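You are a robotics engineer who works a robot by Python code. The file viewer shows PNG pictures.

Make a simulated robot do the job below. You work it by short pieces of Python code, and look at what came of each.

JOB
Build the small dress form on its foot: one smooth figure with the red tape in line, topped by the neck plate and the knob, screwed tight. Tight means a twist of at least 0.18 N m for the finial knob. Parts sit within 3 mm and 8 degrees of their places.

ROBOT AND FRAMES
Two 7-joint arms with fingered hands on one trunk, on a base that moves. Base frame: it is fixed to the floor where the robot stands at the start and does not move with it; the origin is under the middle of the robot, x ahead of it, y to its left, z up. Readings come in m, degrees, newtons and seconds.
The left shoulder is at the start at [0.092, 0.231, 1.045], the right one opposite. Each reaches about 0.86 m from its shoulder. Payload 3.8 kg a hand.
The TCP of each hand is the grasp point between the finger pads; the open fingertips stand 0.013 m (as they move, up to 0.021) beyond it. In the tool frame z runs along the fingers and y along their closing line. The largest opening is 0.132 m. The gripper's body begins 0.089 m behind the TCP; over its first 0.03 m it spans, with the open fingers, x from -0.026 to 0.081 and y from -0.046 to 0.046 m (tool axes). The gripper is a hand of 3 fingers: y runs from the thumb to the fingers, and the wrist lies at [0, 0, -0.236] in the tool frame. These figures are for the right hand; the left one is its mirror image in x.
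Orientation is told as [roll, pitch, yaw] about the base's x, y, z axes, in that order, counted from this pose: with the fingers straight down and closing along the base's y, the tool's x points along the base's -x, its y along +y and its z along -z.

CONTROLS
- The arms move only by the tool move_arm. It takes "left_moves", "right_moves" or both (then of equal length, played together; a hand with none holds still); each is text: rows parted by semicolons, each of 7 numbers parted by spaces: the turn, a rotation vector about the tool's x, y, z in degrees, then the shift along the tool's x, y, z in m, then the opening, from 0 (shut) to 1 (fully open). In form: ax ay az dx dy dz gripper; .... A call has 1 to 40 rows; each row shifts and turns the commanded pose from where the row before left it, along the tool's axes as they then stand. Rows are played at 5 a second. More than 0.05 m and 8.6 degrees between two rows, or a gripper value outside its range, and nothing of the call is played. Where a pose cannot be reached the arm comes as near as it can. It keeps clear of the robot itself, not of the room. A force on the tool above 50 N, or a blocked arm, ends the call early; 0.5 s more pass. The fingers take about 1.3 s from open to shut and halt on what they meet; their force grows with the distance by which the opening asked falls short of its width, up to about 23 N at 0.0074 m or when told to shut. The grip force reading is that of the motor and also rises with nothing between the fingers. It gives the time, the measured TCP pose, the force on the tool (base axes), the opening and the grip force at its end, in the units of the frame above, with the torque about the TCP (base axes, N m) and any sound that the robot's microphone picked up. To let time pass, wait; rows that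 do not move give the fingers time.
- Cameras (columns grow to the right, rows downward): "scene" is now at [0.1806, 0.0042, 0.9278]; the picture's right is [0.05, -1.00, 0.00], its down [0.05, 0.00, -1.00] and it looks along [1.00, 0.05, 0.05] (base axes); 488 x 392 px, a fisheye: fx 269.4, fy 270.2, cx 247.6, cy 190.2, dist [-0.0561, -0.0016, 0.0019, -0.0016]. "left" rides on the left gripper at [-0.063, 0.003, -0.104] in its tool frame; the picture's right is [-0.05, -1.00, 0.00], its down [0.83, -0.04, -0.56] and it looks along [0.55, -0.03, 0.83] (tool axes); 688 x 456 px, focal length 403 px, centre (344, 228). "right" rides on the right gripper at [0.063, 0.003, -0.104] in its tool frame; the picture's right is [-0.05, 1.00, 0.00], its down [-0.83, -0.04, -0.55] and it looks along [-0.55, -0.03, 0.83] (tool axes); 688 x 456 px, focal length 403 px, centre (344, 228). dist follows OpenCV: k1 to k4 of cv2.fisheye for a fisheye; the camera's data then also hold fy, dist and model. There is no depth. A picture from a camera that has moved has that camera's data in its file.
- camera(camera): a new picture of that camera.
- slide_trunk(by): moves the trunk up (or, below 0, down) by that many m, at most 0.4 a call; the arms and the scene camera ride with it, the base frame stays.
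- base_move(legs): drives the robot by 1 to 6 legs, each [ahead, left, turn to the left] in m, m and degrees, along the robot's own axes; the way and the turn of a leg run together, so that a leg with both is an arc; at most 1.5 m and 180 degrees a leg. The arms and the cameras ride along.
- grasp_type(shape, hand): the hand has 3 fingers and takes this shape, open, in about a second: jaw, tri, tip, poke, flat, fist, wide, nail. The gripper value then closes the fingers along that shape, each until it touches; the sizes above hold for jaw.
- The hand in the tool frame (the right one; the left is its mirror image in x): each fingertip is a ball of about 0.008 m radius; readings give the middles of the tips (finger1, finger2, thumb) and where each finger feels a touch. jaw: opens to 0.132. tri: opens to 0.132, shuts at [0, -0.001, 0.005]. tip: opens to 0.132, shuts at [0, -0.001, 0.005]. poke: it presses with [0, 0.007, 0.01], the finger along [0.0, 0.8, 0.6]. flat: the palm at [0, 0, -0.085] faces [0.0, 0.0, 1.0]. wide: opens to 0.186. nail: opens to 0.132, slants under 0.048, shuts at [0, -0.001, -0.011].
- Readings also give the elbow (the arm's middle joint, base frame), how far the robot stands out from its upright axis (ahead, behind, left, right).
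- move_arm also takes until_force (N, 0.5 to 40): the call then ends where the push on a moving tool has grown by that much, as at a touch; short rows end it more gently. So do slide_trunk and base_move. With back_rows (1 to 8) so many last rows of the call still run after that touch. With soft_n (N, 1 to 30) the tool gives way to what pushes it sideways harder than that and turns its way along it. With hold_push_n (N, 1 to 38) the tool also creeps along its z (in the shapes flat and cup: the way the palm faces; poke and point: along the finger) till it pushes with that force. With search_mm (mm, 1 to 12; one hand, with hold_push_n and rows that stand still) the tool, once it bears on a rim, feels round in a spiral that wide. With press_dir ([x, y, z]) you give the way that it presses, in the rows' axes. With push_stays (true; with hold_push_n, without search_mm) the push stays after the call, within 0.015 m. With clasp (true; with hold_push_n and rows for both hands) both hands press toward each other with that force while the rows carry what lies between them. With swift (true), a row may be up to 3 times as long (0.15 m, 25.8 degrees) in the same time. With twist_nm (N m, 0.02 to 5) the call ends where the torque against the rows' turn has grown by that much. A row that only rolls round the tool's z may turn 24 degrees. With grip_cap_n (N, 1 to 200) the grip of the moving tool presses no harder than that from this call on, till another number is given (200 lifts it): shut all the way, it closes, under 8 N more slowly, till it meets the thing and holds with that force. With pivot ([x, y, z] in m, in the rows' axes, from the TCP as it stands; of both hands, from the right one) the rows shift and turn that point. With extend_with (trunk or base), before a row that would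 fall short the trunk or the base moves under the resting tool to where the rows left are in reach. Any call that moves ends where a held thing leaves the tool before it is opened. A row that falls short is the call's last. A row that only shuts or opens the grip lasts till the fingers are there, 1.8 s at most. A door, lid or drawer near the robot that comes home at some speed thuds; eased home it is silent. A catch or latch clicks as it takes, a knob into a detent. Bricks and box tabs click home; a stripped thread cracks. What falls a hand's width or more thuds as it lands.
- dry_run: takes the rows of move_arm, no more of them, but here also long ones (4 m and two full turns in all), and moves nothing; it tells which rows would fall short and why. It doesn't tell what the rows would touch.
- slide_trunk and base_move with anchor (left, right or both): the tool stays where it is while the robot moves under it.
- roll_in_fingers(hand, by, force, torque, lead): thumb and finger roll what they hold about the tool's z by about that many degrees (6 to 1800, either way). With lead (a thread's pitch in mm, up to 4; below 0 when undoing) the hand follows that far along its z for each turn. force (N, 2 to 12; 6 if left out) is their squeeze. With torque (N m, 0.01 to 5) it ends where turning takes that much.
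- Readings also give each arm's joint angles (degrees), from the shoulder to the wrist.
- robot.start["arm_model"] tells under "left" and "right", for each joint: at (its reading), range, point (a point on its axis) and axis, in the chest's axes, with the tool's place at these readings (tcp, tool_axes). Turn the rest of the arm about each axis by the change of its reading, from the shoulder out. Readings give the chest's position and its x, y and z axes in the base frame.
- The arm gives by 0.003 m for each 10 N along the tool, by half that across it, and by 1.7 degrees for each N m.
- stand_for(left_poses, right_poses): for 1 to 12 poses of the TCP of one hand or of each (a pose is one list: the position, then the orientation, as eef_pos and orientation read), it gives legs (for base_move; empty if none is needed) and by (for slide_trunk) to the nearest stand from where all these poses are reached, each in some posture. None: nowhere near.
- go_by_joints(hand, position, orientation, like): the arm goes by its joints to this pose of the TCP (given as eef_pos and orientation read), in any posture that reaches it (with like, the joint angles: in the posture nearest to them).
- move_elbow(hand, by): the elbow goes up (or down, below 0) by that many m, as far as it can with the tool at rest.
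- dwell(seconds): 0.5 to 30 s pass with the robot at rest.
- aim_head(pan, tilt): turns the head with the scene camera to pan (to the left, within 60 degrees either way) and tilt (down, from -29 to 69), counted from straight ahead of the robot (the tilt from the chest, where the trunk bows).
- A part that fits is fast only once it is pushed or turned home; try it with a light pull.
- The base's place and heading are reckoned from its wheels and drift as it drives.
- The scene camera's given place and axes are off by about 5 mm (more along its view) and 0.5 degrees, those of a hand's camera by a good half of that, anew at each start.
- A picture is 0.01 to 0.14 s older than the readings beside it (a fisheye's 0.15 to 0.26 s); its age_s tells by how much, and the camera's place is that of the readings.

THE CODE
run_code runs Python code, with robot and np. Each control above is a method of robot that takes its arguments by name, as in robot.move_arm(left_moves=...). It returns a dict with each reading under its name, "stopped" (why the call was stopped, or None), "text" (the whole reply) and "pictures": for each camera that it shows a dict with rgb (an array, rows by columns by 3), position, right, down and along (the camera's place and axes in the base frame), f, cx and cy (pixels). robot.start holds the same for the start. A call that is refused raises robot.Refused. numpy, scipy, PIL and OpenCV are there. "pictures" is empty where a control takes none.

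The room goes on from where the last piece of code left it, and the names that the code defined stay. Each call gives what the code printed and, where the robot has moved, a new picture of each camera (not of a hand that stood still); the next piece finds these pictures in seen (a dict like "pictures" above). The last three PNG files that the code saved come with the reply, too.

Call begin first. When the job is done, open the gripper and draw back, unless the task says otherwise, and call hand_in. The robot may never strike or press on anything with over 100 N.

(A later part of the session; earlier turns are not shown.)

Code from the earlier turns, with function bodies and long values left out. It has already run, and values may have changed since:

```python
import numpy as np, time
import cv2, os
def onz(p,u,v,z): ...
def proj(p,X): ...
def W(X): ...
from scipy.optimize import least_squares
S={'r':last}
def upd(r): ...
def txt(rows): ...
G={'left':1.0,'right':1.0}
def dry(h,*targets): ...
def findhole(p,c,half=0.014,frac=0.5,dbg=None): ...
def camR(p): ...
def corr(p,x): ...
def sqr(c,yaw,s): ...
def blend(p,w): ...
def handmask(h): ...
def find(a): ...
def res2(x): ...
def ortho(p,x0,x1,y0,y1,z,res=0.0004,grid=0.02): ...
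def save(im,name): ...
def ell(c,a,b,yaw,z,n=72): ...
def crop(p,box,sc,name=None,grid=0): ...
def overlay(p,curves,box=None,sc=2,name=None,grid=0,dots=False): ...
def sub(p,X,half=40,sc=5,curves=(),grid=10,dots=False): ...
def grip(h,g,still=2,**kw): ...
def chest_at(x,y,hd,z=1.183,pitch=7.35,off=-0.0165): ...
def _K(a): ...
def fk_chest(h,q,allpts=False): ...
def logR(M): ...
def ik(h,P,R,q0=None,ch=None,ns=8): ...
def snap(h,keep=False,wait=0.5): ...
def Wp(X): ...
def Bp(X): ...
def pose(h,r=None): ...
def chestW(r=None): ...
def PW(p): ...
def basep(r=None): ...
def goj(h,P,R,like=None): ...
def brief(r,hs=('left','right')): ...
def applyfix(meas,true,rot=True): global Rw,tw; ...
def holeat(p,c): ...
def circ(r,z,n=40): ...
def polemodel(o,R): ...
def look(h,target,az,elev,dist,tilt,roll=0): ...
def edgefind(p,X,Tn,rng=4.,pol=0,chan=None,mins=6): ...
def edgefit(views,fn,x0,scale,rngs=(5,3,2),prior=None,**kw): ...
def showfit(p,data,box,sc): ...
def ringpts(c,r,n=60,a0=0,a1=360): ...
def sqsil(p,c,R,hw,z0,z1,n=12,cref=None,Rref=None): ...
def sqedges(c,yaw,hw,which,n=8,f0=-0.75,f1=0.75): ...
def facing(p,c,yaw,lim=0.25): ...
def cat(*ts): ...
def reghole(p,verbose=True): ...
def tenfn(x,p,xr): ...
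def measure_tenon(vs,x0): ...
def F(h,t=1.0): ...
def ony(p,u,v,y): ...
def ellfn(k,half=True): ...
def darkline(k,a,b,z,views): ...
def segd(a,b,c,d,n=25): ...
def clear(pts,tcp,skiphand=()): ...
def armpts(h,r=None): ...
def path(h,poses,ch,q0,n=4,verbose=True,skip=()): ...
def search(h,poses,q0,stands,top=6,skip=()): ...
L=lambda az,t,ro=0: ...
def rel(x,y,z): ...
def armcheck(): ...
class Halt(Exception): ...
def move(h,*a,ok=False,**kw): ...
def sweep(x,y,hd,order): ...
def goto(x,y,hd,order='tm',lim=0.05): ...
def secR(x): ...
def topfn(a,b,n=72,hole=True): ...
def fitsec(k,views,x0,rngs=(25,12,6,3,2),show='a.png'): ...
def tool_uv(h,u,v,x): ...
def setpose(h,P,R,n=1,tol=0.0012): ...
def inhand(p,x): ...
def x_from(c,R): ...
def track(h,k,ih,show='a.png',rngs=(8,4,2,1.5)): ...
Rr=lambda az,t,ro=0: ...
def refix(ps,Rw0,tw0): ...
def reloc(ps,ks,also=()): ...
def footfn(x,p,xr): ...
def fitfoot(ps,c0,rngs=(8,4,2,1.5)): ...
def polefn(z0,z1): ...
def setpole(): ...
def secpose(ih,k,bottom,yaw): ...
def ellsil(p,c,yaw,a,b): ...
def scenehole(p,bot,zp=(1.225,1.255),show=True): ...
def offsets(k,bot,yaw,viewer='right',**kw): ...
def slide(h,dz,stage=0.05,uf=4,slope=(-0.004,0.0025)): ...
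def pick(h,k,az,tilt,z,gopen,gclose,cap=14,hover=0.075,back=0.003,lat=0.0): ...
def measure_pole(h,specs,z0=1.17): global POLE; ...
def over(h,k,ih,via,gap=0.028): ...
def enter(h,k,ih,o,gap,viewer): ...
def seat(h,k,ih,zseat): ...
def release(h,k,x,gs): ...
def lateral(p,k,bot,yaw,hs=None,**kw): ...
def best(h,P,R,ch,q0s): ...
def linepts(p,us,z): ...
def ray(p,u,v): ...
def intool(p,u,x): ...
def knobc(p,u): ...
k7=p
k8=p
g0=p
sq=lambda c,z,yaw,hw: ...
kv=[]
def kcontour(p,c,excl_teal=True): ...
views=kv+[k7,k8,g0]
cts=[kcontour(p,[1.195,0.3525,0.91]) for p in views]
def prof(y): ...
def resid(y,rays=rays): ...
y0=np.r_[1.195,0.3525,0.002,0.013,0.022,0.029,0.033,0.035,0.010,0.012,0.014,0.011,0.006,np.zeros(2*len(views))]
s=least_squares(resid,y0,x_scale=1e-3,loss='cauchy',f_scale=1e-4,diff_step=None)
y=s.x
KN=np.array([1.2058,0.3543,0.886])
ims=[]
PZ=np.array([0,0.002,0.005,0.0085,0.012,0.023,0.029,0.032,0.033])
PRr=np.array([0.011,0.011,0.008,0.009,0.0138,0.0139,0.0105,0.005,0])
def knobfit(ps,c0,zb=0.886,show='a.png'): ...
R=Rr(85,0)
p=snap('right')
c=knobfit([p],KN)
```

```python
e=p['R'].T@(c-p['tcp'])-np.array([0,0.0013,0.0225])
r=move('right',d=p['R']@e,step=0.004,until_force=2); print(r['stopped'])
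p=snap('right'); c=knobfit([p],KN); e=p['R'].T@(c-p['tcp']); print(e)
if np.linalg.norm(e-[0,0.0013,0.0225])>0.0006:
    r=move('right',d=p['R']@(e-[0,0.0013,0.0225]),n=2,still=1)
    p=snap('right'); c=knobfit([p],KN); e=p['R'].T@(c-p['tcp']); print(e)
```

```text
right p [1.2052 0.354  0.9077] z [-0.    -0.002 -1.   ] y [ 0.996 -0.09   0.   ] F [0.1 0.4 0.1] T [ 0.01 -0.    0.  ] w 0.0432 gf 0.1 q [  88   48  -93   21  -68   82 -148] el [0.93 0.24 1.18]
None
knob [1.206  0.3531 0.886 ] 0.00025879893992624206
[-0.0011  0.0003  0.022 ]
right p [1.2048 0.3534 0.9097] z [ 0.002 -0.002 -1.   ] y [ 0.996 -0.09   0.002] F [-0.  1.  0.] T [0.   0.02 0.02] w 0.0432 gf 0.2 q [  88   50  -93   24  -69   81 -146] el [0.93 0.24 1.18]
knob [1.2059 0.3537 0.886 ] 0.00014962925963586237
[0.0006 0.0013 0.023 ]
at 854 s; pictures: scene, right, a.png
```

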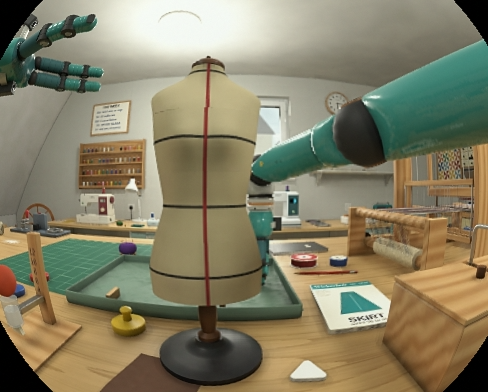

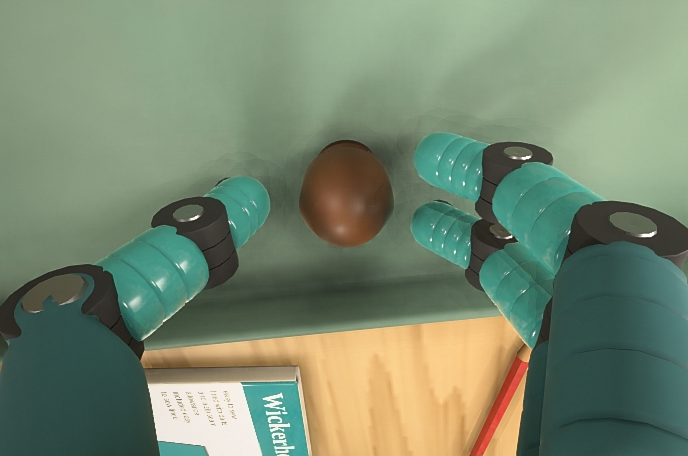

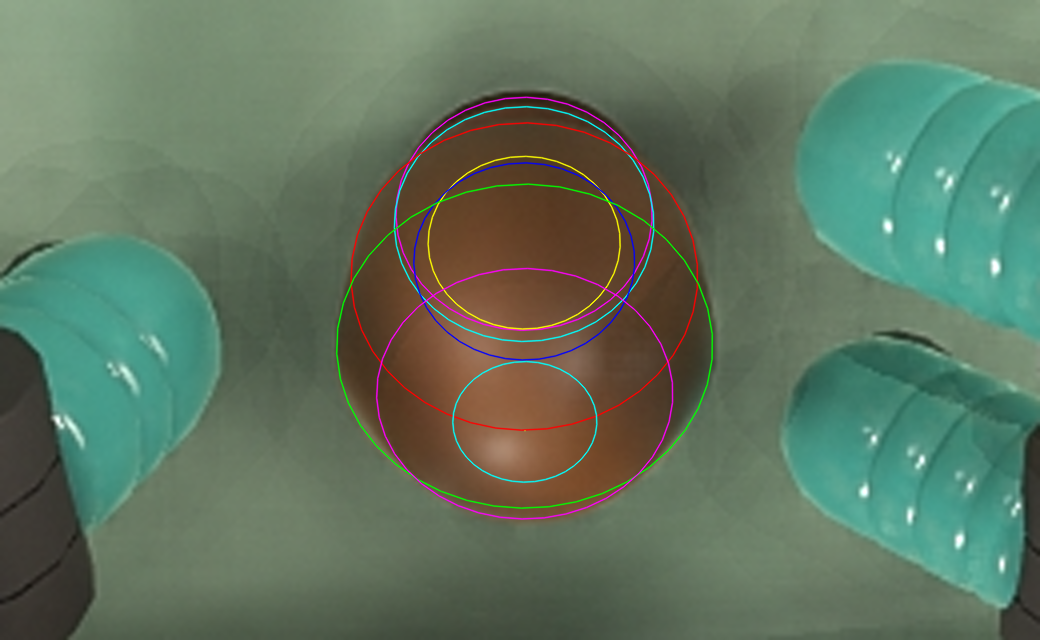

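```python
kb=p; ekb=e.copy()
r=grip('right',0.24,still=2,grip_cap_n=7)
r=grip('right',0.0,still=4,grip_cap_n=7); brief(r,['right']); print(r['right_fingertips'])
p=snap('right'); kg=p
c=knobfit([p],KN); print(p['R'].T@(c-p['tcp']))
```

```text
right p [1.2048 0.3535 0.9095] z [-0.    -0.002 -1.   ] y [ 0.996 -0.09   0.   ] F [-0.   0.1 -0.9] T [-0.    0.01  0.01] w 0.0208 gf 6.9 q [  88   50  -93   24  -69   81 -146] el [0.93 0.24 1.18]
  stopped: None ['left_mean force: [-0.09, 0.06, -0.04]', 'right_mean force: [-0.1, -0.16, 0.38]', 'right_touch: [[0.0086, 0.0135, 0.0065], [-0.0092, 0.0132, 0.0044], [0.0012, -0.0116, 0.0035]]']
[[0.0119, 0.0182, 0.0048], [-0.0118, 0.0179, 0.0049], [0.0005, -0.0187, 0.004]]
knob [1.2058 0.3535 0.886 ] 0.00022990160417853556
[0.0004 0.0011 0.0229]
at 858 s; pictures: scene, right, a.png
```

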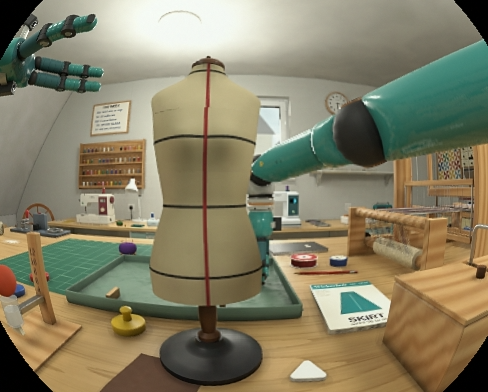

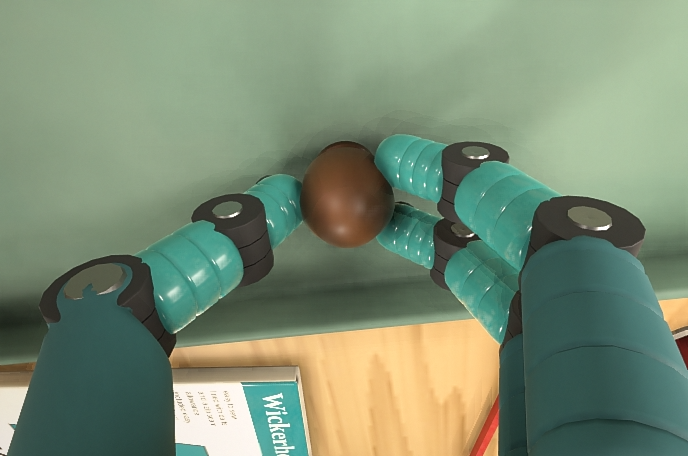

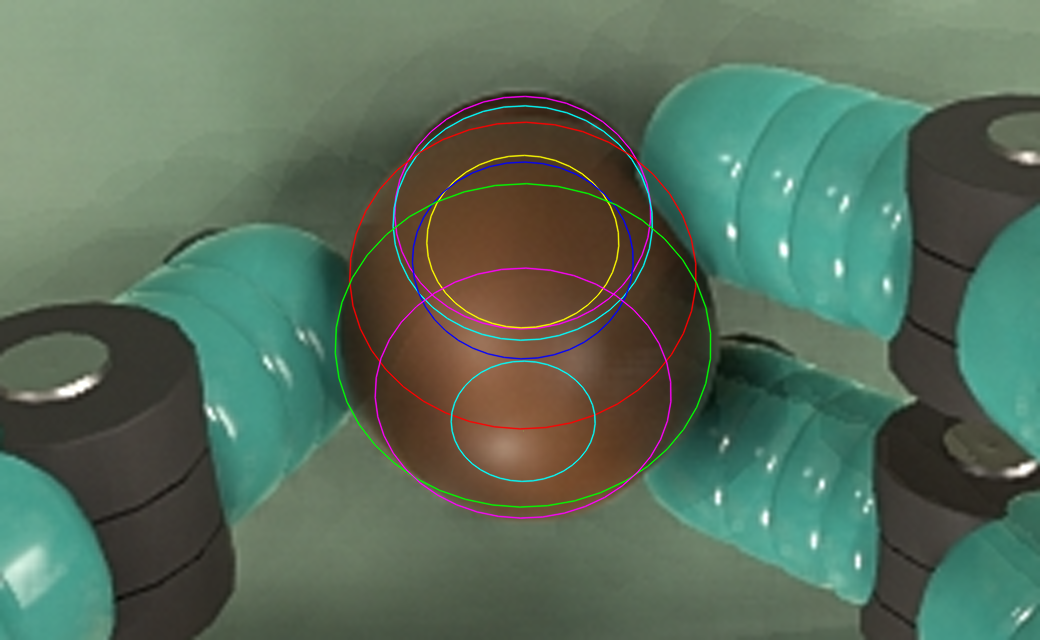

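```python
r=move('right',d=[0,0,0.012],step=0.003,still=2,quiet=True); p1=snap('right')
r=move('right',d=[-0.02,0,0.05],step=0.008,still=2); p2=snap('right',wait=2)
save(np.hstack([crop(q_,(280,125,410,265),3.5) for q_ in (kg,p1,p2)]),'a.png')
q0=S['r']['right_joint angles']; P0,R0c=pose('right'); azf=90
poses=[(P0,R0c),([1.15,0.345,1.06],Rr(azf,0)),([1.13,0.335,1.14],Rr(azf,0)),([1.08,0.34,1.23],Rr(azf,0)),([1.02,0.36,1.29],Rr(azf,0)),([0.965,0.415,1.306],Rr(azf,0)),([0.925,0.447,1.306],Rr(azf,0)),([0.925,0.447,1.306],Rr(140,0))]+[([0.925,0.447,1.297],Rr(a,0)) for a in (140,60,-20,-100,-170)]
path('right',poses,chestW(),q0,skip=('pole','form'))
_=dry('right',*poses[1:])
```

```text
right p [1.1842 0.3542 0.9703] z [-0.    -0.002 -1.   ] y [ 0.996 -0.09   0.   ] F [-0.5 -0.2 -0.6] T [ 0.03 -0.02  0.  ] w 0.0208 gf 7.5 q [  97   60  -97   43  -68   83 -137] el [0.93 0.19 1.24]
  stopped: None ['left_mean force: [-0.02, -0.25, 0.42]', 'right_mean force: [0.02, -0.09, -0.01]', 'right_touch: [[0.0081, 0.0147, 0.0056], [-0.0078, 0.0131, 0.0054], [0.0013, -0.0124, 0.0037]]']
    [  96.   60.  -96.   43.  -68.   83. -137.] err 0.0000 marg 32 [0.93 0.19 1.23] ('form', np.float64(0.1))
    [ 106.   69.  -96.   57.  -69.   90. -134.] err 0.0000 marg 25 [0.92 0.15 1.29] ('form', np.float64(0.107))
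    [ 117.   72. -101.   58.  -66.   97. -134.] err 0.0000 marg 18 [0.91 0.14 1.33] ('form', np.float64(0.132))
    [ 132.   72. -108.   61.  -61.  104. -130.] err 0.0000 marg 11 [0.88 0.14 1.38] ('handle', np.float64(0.159))
    [ 144.   70. -113.   65.  -54.  109. -122.] err 0.0000 marg 6 [0.85 0.14 1.41] ('handle', np.float64(0.172))
    [ 147.   64. -111.   69.  -49.  108. -113.] err 0.0000 marg 7 [0.84 0.17 1.43] ('boxedge', np.float64(0.178))
    [ 147.   61. -108.   72.  -47.  106. -105.] err 0.0000 marg 8 [0.83 0.18 1.44] ('boxedge', np.float64(0.179))
    [ 144.   62. -102.   72.  -50.  108. -153.] err 0.0000 marg 7 [0.84 0.18 1.43] ('boxedge', np.float64(0.178))
    [ 143.   63. -101.   74.  -50.  107. -152.] err 0.0000 marg 7 [0.84 0.18 1.43] ('pole', np.float64(0.176))
    [ 148.   62. -110.   74.  -46.  104.  -75.] err 0.0000 marg 9 [0.83 0.18 1.44] ('boxedge', np.float64(0.178))
    [ 148.   61. -111.   74.  -46.  104.    5.] err 0.0000 marg 11 [0.83 0.18 1.44] ('boxedge', np.float64(0.179))
    [ 148.   61. -111.   74.  -46.  104.   85.] err 0.0000 marg 11 [0.83 0.18 1.44] ('boxedge', np.float64(0.179))
    [ 150.   61. -115.   74.  -44.  103.  153.] err 0.0000 marg 11 [0.82 0.18 1.45] ('boxedge', np.float64(0.179))
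every row is in reach
right fingertips at the last pose, as now bent (base frame): [[1.007, 0.076, 1.292], [1.03, 0.07, 1.292], [1.009, 0.037, 1.293]]
at 863 s; pictures: scene, right, left, a.png
```

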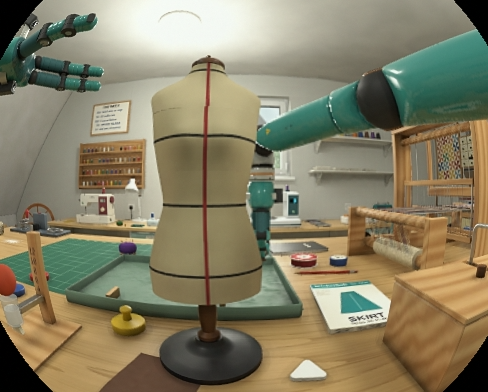

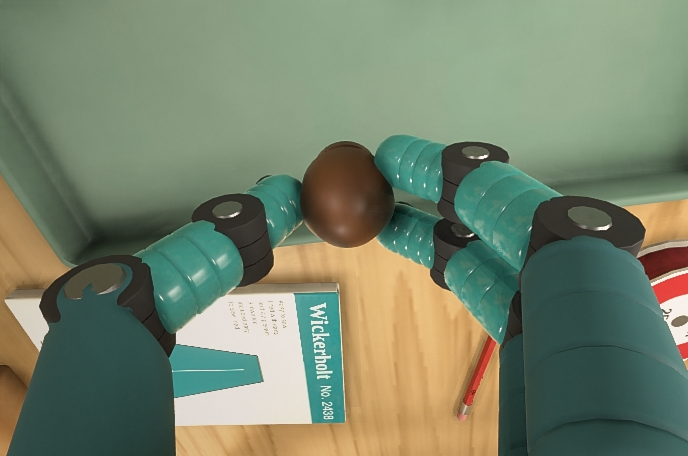

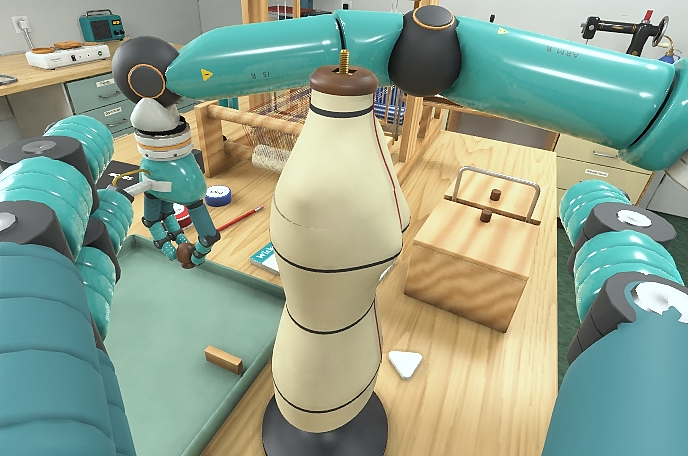

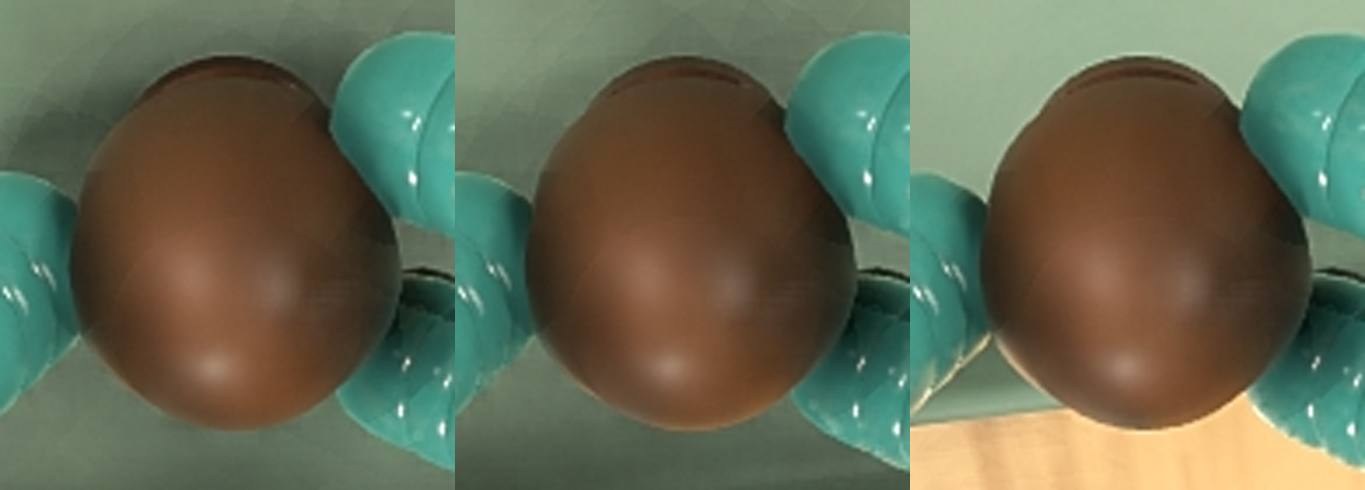

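```python
R=Rr(60,0)
for P in ([1.15,0.345,1.06],[1.13,0.335,1.14],[1.08,0.34,1.23],[1.02,0.36,1.29],[0.965,0.415,1.306]):
    r=move('right',P,R,step=0.015,quiet=True)
brief(r,['right'])
ql=S['r']['left_joint angles']
for el,dd_,tl in ((8,0.21,100),(9,0.22,97),(6,0.21,105)):
    P,Rl=look('left',[0.925,0.4456,1.278],-66,el,dd_,tl); print(P)
    path('left',[pose('left'),(P,Rl)],chestW(),ql,skip=('pole',)); dry('left',(P,Rl))
```

```text
right p [0.9654 0.4159 1.3055] z [ 0.001  0.005 -1.   ] y [ 0.867 -0.499 -0.002] F [-0.4  0.8 -0.3] T [ 0.01  0.03 -0.02] w 0.0205 gf 7.5 q [136  64 -97  68 -56 111 -80] el [0.85 0.17 1.42]
  stopped: None ['right_touch: [[0.0081, 0.0143, 0.0059], [-0.0079, 0.0122, 0.0065], [0.0018, -0.0113, 0.0031]]']
[0.8839 0.5312 1.2642]
    [  75.   35.  -32.   77.  -41.   64. -147.] err 0.0000 marg 25 [0.5  0.81 1.13] ('form', np.float64(0.04))
    [  69.   21.  -23.   80.  -51.   58. -146.] err 0.0000 marg 26 [0.53 0.76 1.07] ('form', np.float64(-0.01))
every row is in reach
left fingertips at the last pose, as now bent (base frame): [[1.086, 0.146, 1.277], [1.086, 0.143, 1.253], [0.937, 0.147, 1.265]]
[0.8792 0.5419 1.2635]
    [  75.   35.  -32.   77.  -41.   64. -147.] err 0.0000 marg 25 [0.5  0.81 1.13] ('form', np.float64(0.04))
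    [  70.   23.  -24.   80.  -50.   60. -145.] err 0.0000 marg 26 [0.53 0.77 1.08] ('form', np.float64(-0.001))
every row is in reach
left fingertips at the last pose, as now bent (base frame): [[1.086, 0.157, 1.276], [1.086, 0.155, 1.252], [0.937, 0.159, 1.264]]
[0.8849 0.529  1.2669]
    [  75.   35.  -32.   77.  -41.   64. -147.] err 0.0000 marg 25 [0.5  0.81 1.13] ('form', np.float64(0.04))
    [  66.   17.  -21.   80.  -50.   58. -148.] err 0.0000 marg 24 [0.53 0.74 1.05] ('form', np.float64(-0.01))
every row is in reach
left fingertips at the last pose, as now bent (base frame): [[1.086, 0.145, 1.28], [1.085, 0.139, 1.257], [0.937, 0.145, 1.268]]
at 873 s; pictures: scene, right, left
```

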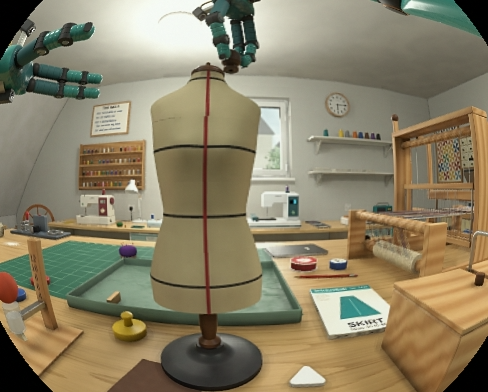

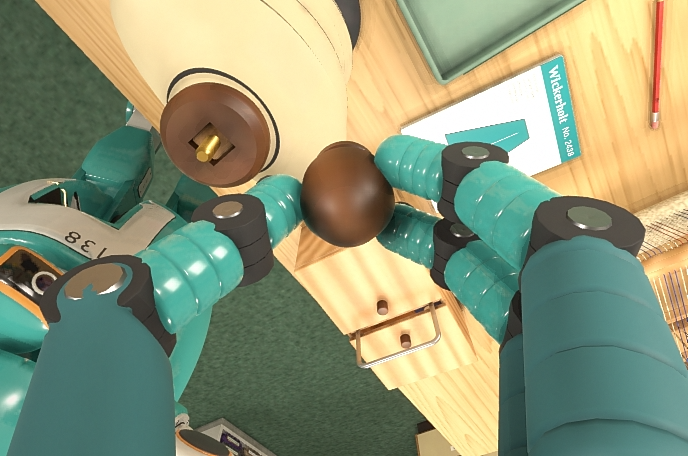

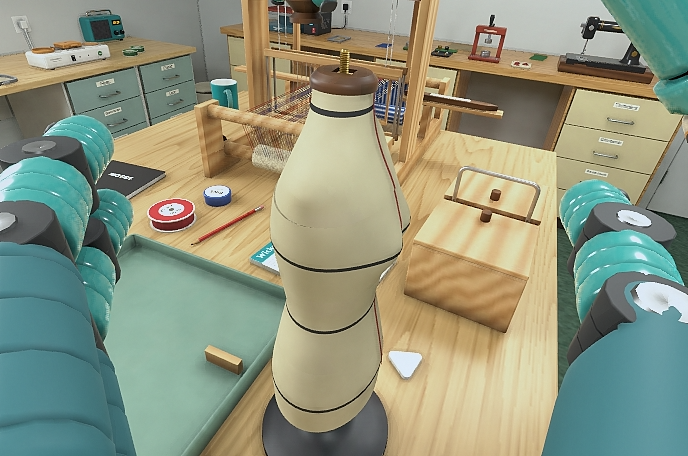

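```python
pa=snap('right'); print('stud',onz(pa,202.3,156.5,1.276))
P,Rl=look('left',[0.925,0.4456,1.278],-66,8,0.225,100)
r=move('left',P,Rl,step=0.008,until_force=2); print(r['stopped'])
R=Rr(24,0); kh=np.array([0.0004,0.0015,0.023])
r=move('right',np.array([0.9252,0.4465,1.2825])-R@kh,R,step=0.006,until_force=2); print(r['stopped'])
pl=snap('left'); u,v=proj(pl,[0.925,0.4456,1.276])[0]; print(u,v); save(crop(pl,(u-80,max(v-90,0),u+80,v+60),6),'l.png')
```

```text
stud [0.9252 0.4461 1.276 ]
left p [0.8767 0.5444 1.2668] z [ 0.399 -0.901  0.17 ] y [ 0.915  0.404 -0.003] F [-0.8 -1.1  0.4] T [0.03 0.03 0.05] w 0.1314 gf 0.1 q [  72   29  -33   80  -37   54 -153] el [0.51 0.79 1.1 ]
  stopped: None ['right_touch: [[0.0081, 0.0136, 0.0061], [-0.0073, 0.0131, 0.0057], [0.0007, -0.0116, 0.0045]]']
None
right p [0.923  0.4471 1.3061] z [ 0.002 -0.001 -1.   ] y [ 0.404 -0.915  0.002] F [-0.4 -0.5 -0.4] T [ 0.04 -0.    0.01] w 0.0205 gf 6.6 q [ 143   61 -104   72  -49  107  -38] el [0.83 0.18 1.44]
  stopped: None ['right_touch: [[0.0079, 0.0142, 0.0067], [-0.0075, 0.013, 0.0059], [0.0012, -0.0118, 0.0039]]']
None
336.22369893919137 113.83240738436837
at 879 s; pictures: scene, right, left, l.png
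```

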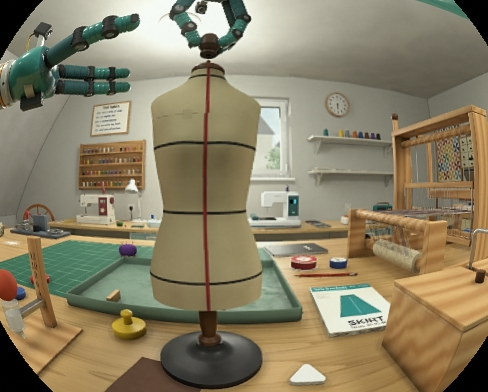

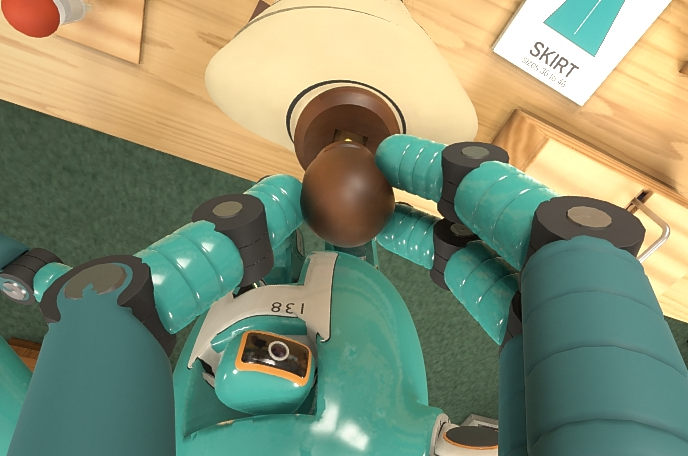

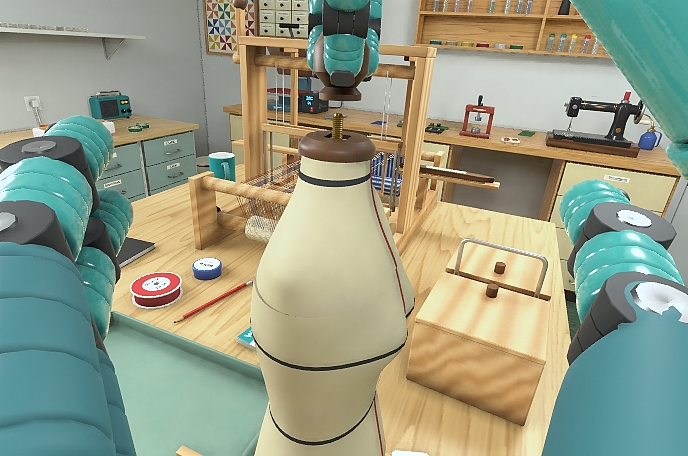

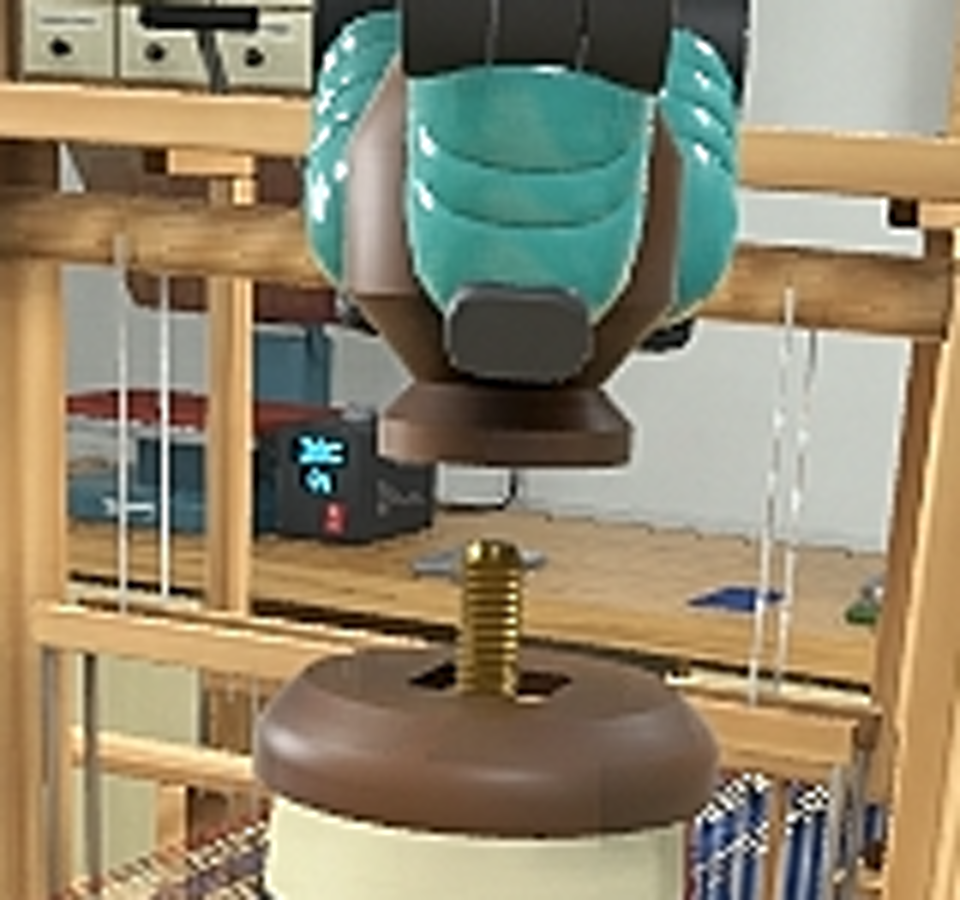

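```python
pa=snap('right'); la=pl
def turnrows(deg,g,step=12,dz=0.0):
    n=int(np.ceil(abs(deg)/step)); return [[0,0,deg/n,0,0,dz/n,g]]*n
r=upd(robot.move_arm(right_moves=txt(turnrows(-90,0)),pivot=[0.0004,0.0015,0],until_force=2.5)); brief(r,['right'])
pb=snap('right'); lb=snap('left'); u,v=proj(lb,[0.925,0.4456,1.276])[0]; save(crop(lb,(u-80,max(v-90,0),u+80,v+60),6),'l.png')
def rview(p):
    c=np.array([0.9252,0.4465]); k=p['tcp']+p['R']@kh
    return overlay(p,[ringpts(np.r_[c,1.263],0.0171,61,0,366)[0],ringpts(np.r_[c,1.276],0.003,21,0,378)[0],ringpts(k,0.011,41,0,369)[0],ringpts(k+[0,0,0.012],0.0138,41,0,369)[0],ringpts(k+[0,0,0.023],0.0139,41,0,369)[0]],box=(270,70,430,260),sc=4)
save(np.hstack([rview(pa),rview(pb)]),'a.png'); print(pa['tcp']+pa['R']@kh,pb['tcp']+pb['R']@kh)
```

```text
right p [0.9233 0.4456 1.3064] z [-0.004 -0.004 -1.   ] y [ 0.914  0.406 -0.005] F [-0.2  0.   0.4] T [0.02 0.01 0.02] w 0.0205 gf 6.8 q [ 136   61  -94   72  -53  110 -125] el [0.84 0.18 1.43]
  stopped: None ['right_touch: [[0.0076, 0.013, 0.0053], [-0.0081, 0.0135, 0.0064], [0.0008, -0.0121, 0.004]]']
[0.9243 0.4462 1.2824] [0.9245 0.4467 1.2827]
at 883 s; pictures: scene, right, l.png, a.png
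```

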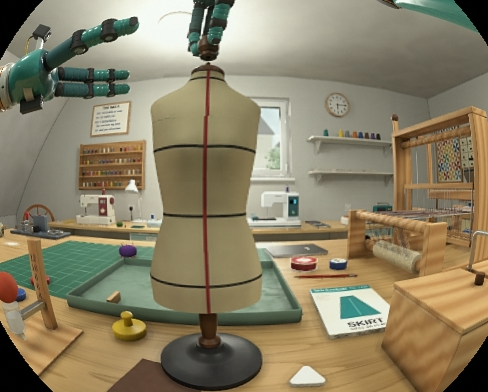

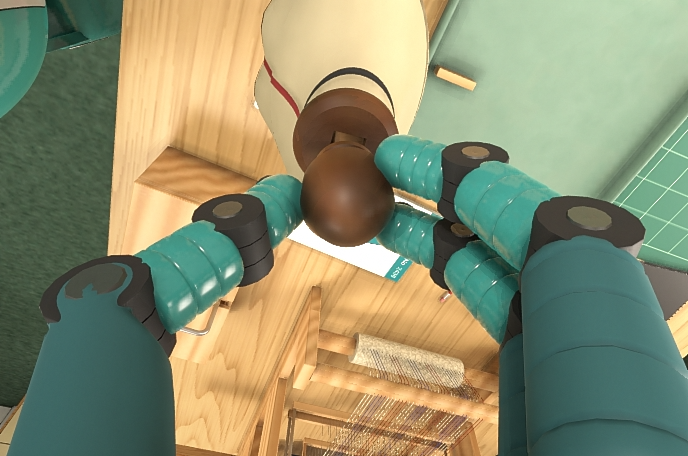

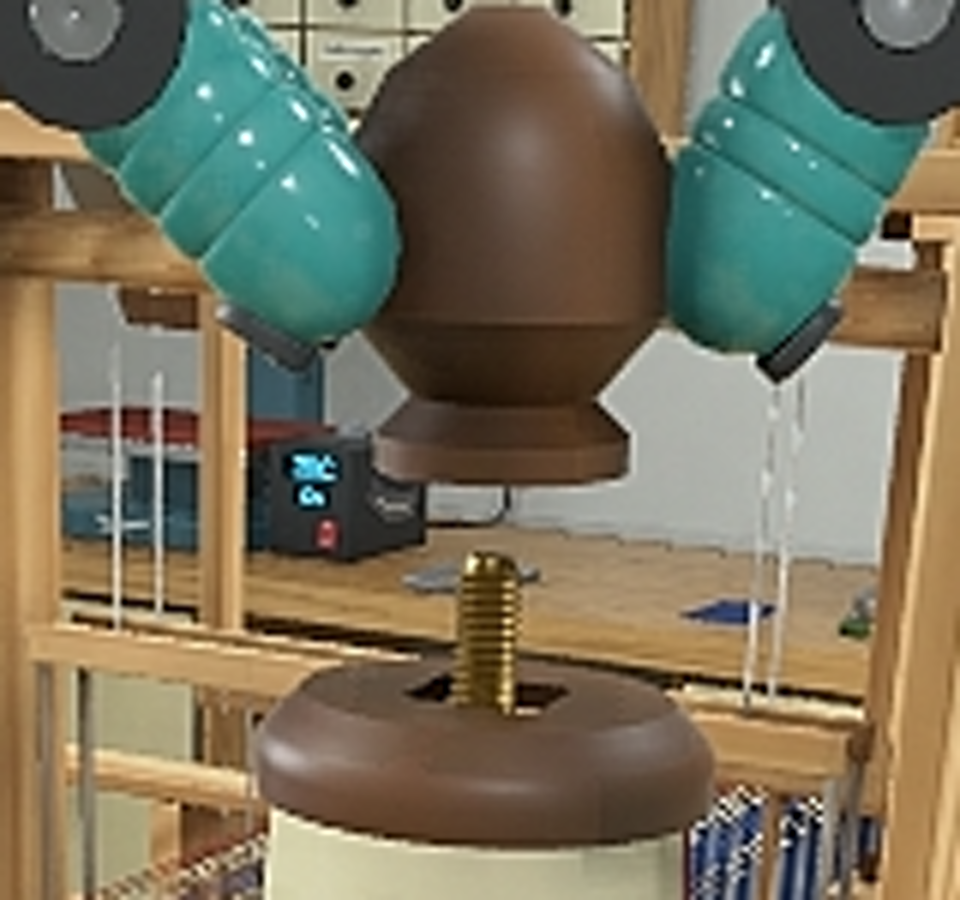

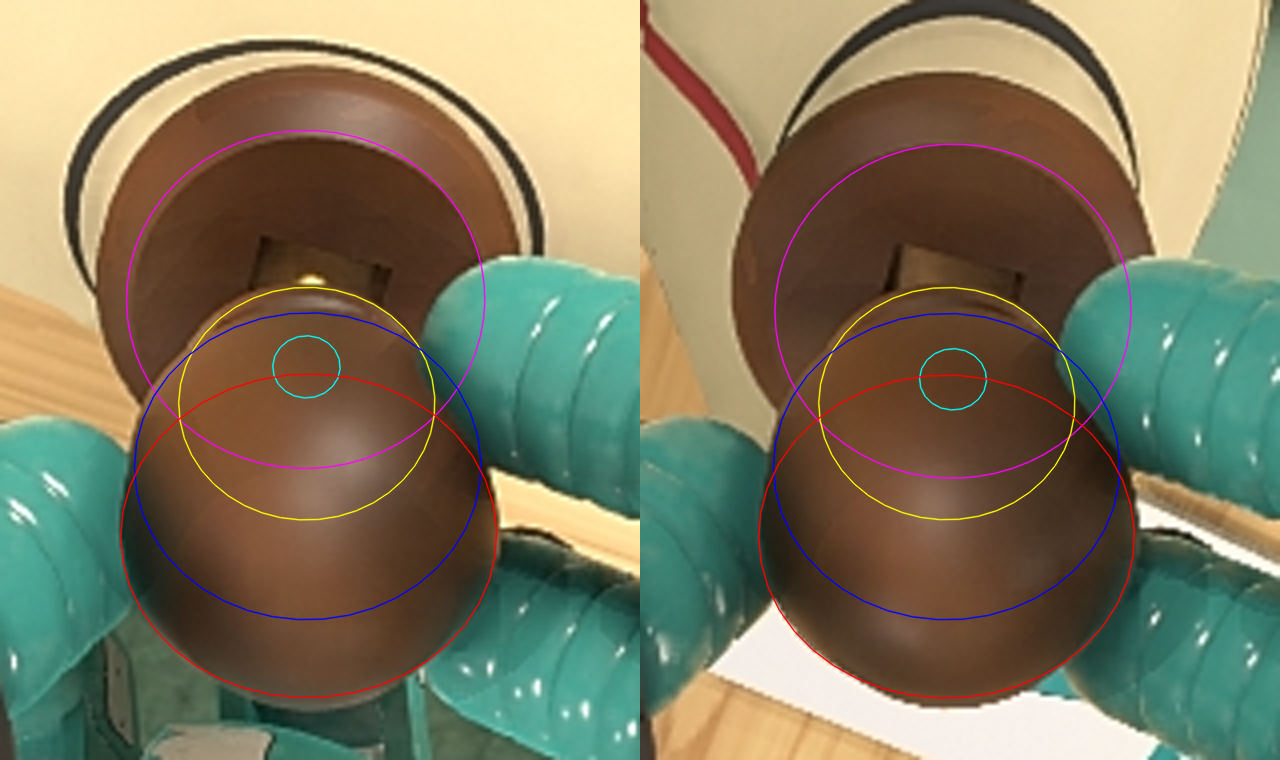

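```python
PV=[0.0004,0.0015,0]
def lview(name='l.png'):
    pl=snap('left'); u,v=proj(pl,[0.925,0.4456,1.276])[0]; im=crop(pl,(u-70,max(v-75,0),u+70,v+55),6)
    if name: save(im,name)
    return pl,im
r=move('right',d=[0.0006,-0.0002,-0.004],step=0.002,quiet=True,until_force=2)
l0,i0=lview(None)
r=move('right',d=[0,0,-0.008],step=0.0006,until_force=1.8); print(r['stopped']); print(F('right',0.8))
l1,i1=lview(None); save(np.hstack([i0,i1]),'l.png')
```

```text
right p [0.923  0.4457 1.2945] z [-0.004 -0.004 -1.   ] y [ 0.914  0.406 -0.005] F [ 0.1  0.6 -1.2] T [-0.02  0.02 -0.01] w 0.0205 gf 6.6 q [ 140   63  -98   75  -52  108 -125] el [0.85 0.18 1.42]
  stopped: None ['right_touch: [[0.0077, 0.0138, 0.0067], [-0.0079, 0.0129, 0.005], [0.0014, -0.0118, 0.004]]']
None
[-0.17   -0.2536 -0.04  ]
at 890 s; pictures: scene, right, l.png
```

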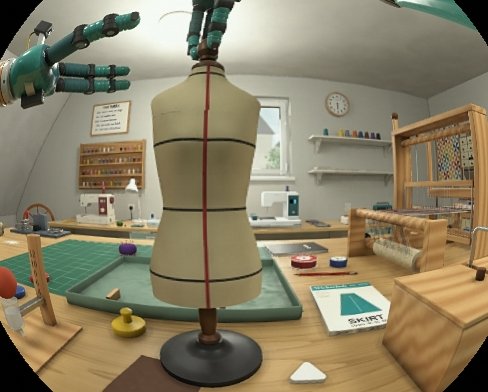

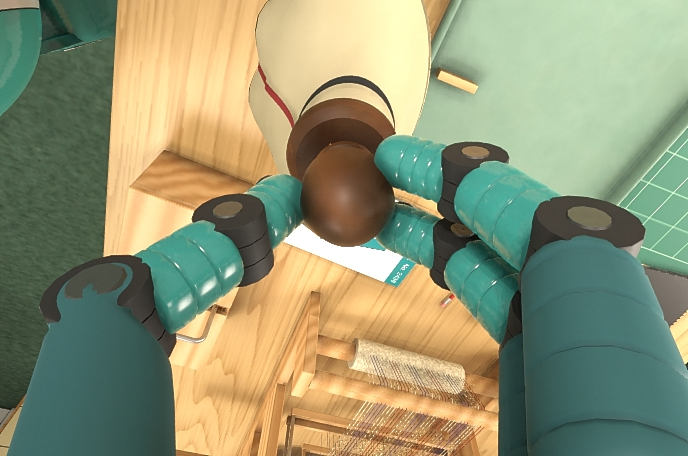

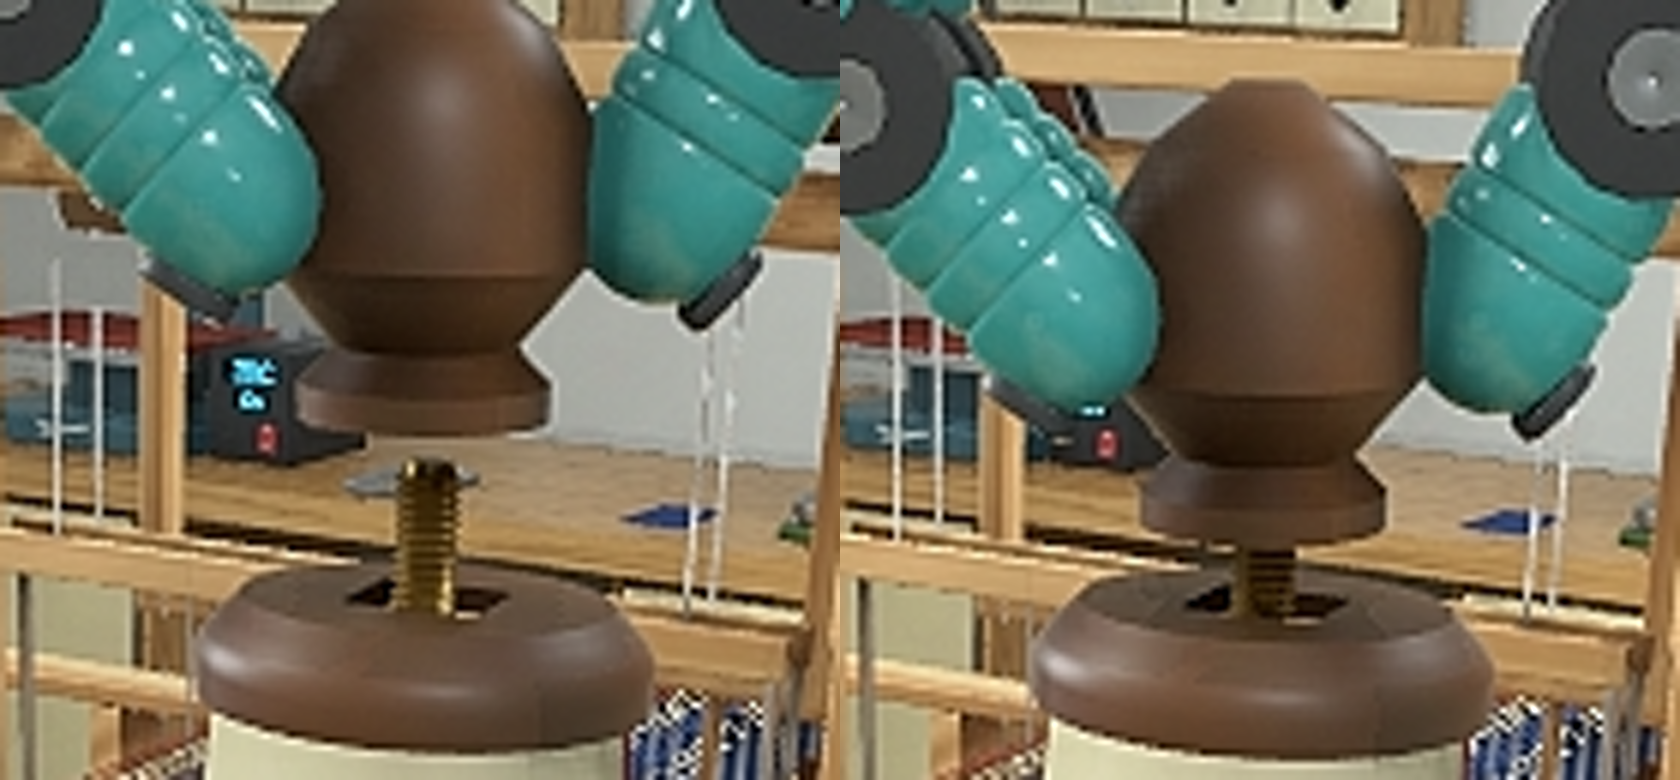

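```python
r=move('right',d=[0,0,-0.007],step=0.0005,until_force=1.8); print(r['stopped']); print(F('right',0.8))
l2,i2=lview(None); save(np.hstack([i1,i2]),'l.png'); print([l for l in r['text'].split('\n') if 'heard' in l or 'sound' in l])
```

```text
right p [0.9228 0.4469 1.2904] z [-0.004 -0.004 -1.   ] y [ 0.914  0.406 -0.005] F [-0.1  0.   0.8] T [ 0.07 -0.   -0.03] w 0.0208 gf 6.9 q [ 139   63  -98   76  -52  107 -124] el [0.85 0.18 1.42]
  stopped: stopped in row 10 (right hand): the force on the tool changed by as much as was asked; the commanded pose now lies on the row's line, as far along as the tool got ['right_touch: [[0.0076, 0.0144, 0.0062], [-0.0084, 0.0128, 0.0054], [0.0007, -0.0121, 0.0037]]', "stopped in row 10 (right hand): the force on the tool changed by as much as was asked; the commanded pose now lies on the row's line, as far along as the tool got"]
stopped in row 10 (right hand): the force on the tool changed by as much as was asked; the commanded pose now lies on the row's line, as far along as the tool got
[ 0.0994 -0.8671  0.45  ]
[]
at 894 s; pictures: scene, right, l.png
```

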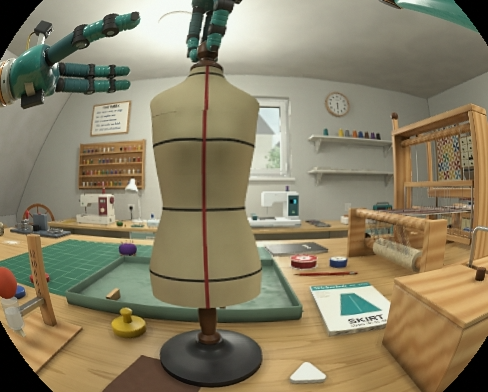

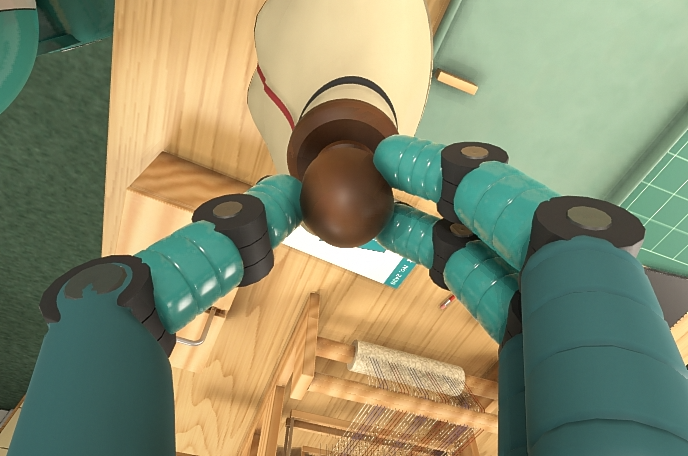

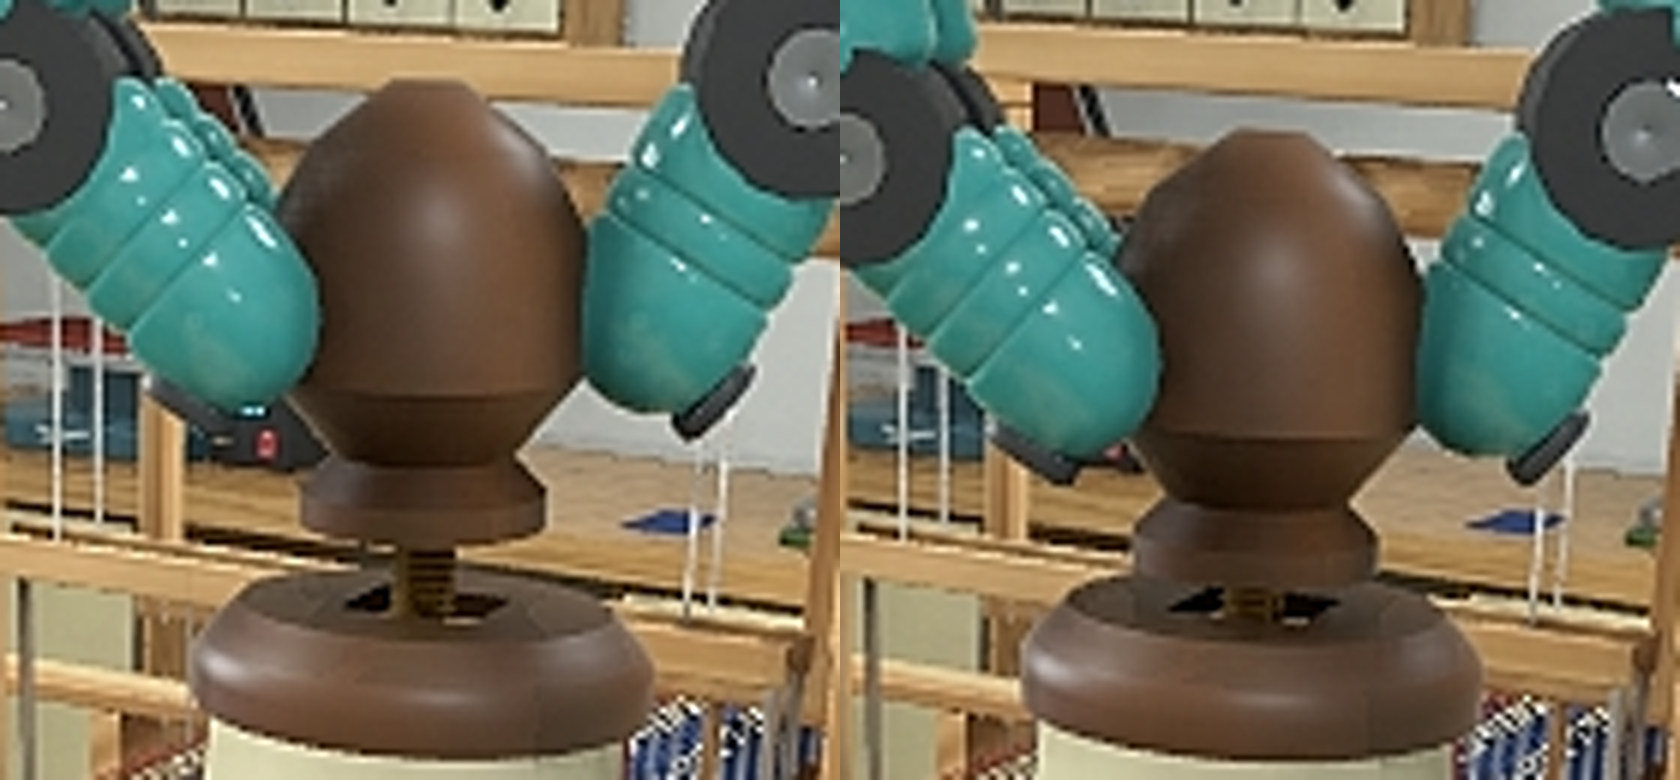

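```python
def FT(t=1.0):
    r=upd(robot.dwell(seconds=t)); return W(r['right_mean force']).round(2),W(r['right_ft_torque']).round(3)
def heard(r): return [l for l in r['text'].split('\n') if 'heard' in l or 'sound' in l]
r=move('right',d=[-0.0006,-0.0009,0],n=2,still=1,quiet=True); print(FT(1.2))
r=upd(robot.move_arm(right_moves=txt(turnrows(-24,0,8)),pivot=PV,hold_push_n=2.5,twist_nm=0.1)); brief(r,['right']); print(heard(r),FT())
l3,i3=lview(None)
r=upd(robot.move_arm(right_moves=txt(turnrows(96,0,8)),pivot=PV,hold_push_n=3,twist_nm=0.1)); brief(r,['right']); print(heard(r),FT())
l4,i4=lview(None); save(np.hstack([i3,i4]),'l.png')
```

```text
(array([ 0.03, -0.38, -0.28]), array([ 0.08, -0.03,  0.01]))
right p [0.923  0.4432 1.2881] z [ 0.  0. -1.] y [0.717 0.697 0.   ] F [ 0.1 -0.4  0.4] T [ 0.07 -0.01  0.  ] w 0.02 gf 6.6 q [ 136   64  -93   76  -54  109 -143] el [0.86 0.18 1.41]
  stopped: stopped in row 3 (right hand): the torque grew by the amount asked; the commanded pose is now the measured one ['right_touch: [[0.0091, 0.014, 0.0069], [-0.0075, 0.0122, 0.0051], [0.0004, -0.0122, 0.0041]]', 'stopped in row 3 (right hand): the torque grew by the amount asked; the commanded pose is now the measured one']
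[] (array([ 0.48, -0.66,  0.62]), array([ 0.061, -0.038, -0.03 ]))
right p [0.9233 0.4465 1.2888] z [-0.001 -0.005 -1.   ] y [ 0.612 -0.791  0.003] F [-0.8 -0.7  2.9] T [-0.   -0.01  0.04] w 0.02 gf 7.3 q [ 142   62 -104   76  -49  105  -50] el [0.84 0.18 1.43]
  stopped: None ['right_touch: [[0.0086, 0.0128, 0.0058], [-0.0077, 0.0116, 0.0048], [-0.0016, -0.012, 0.0036]]']
[] (array([-0.92, -0.32,  2.37]), array([-0.008,  0.018, -0.02 ]))
at 903 s; pictures: scene, right, l.png
```

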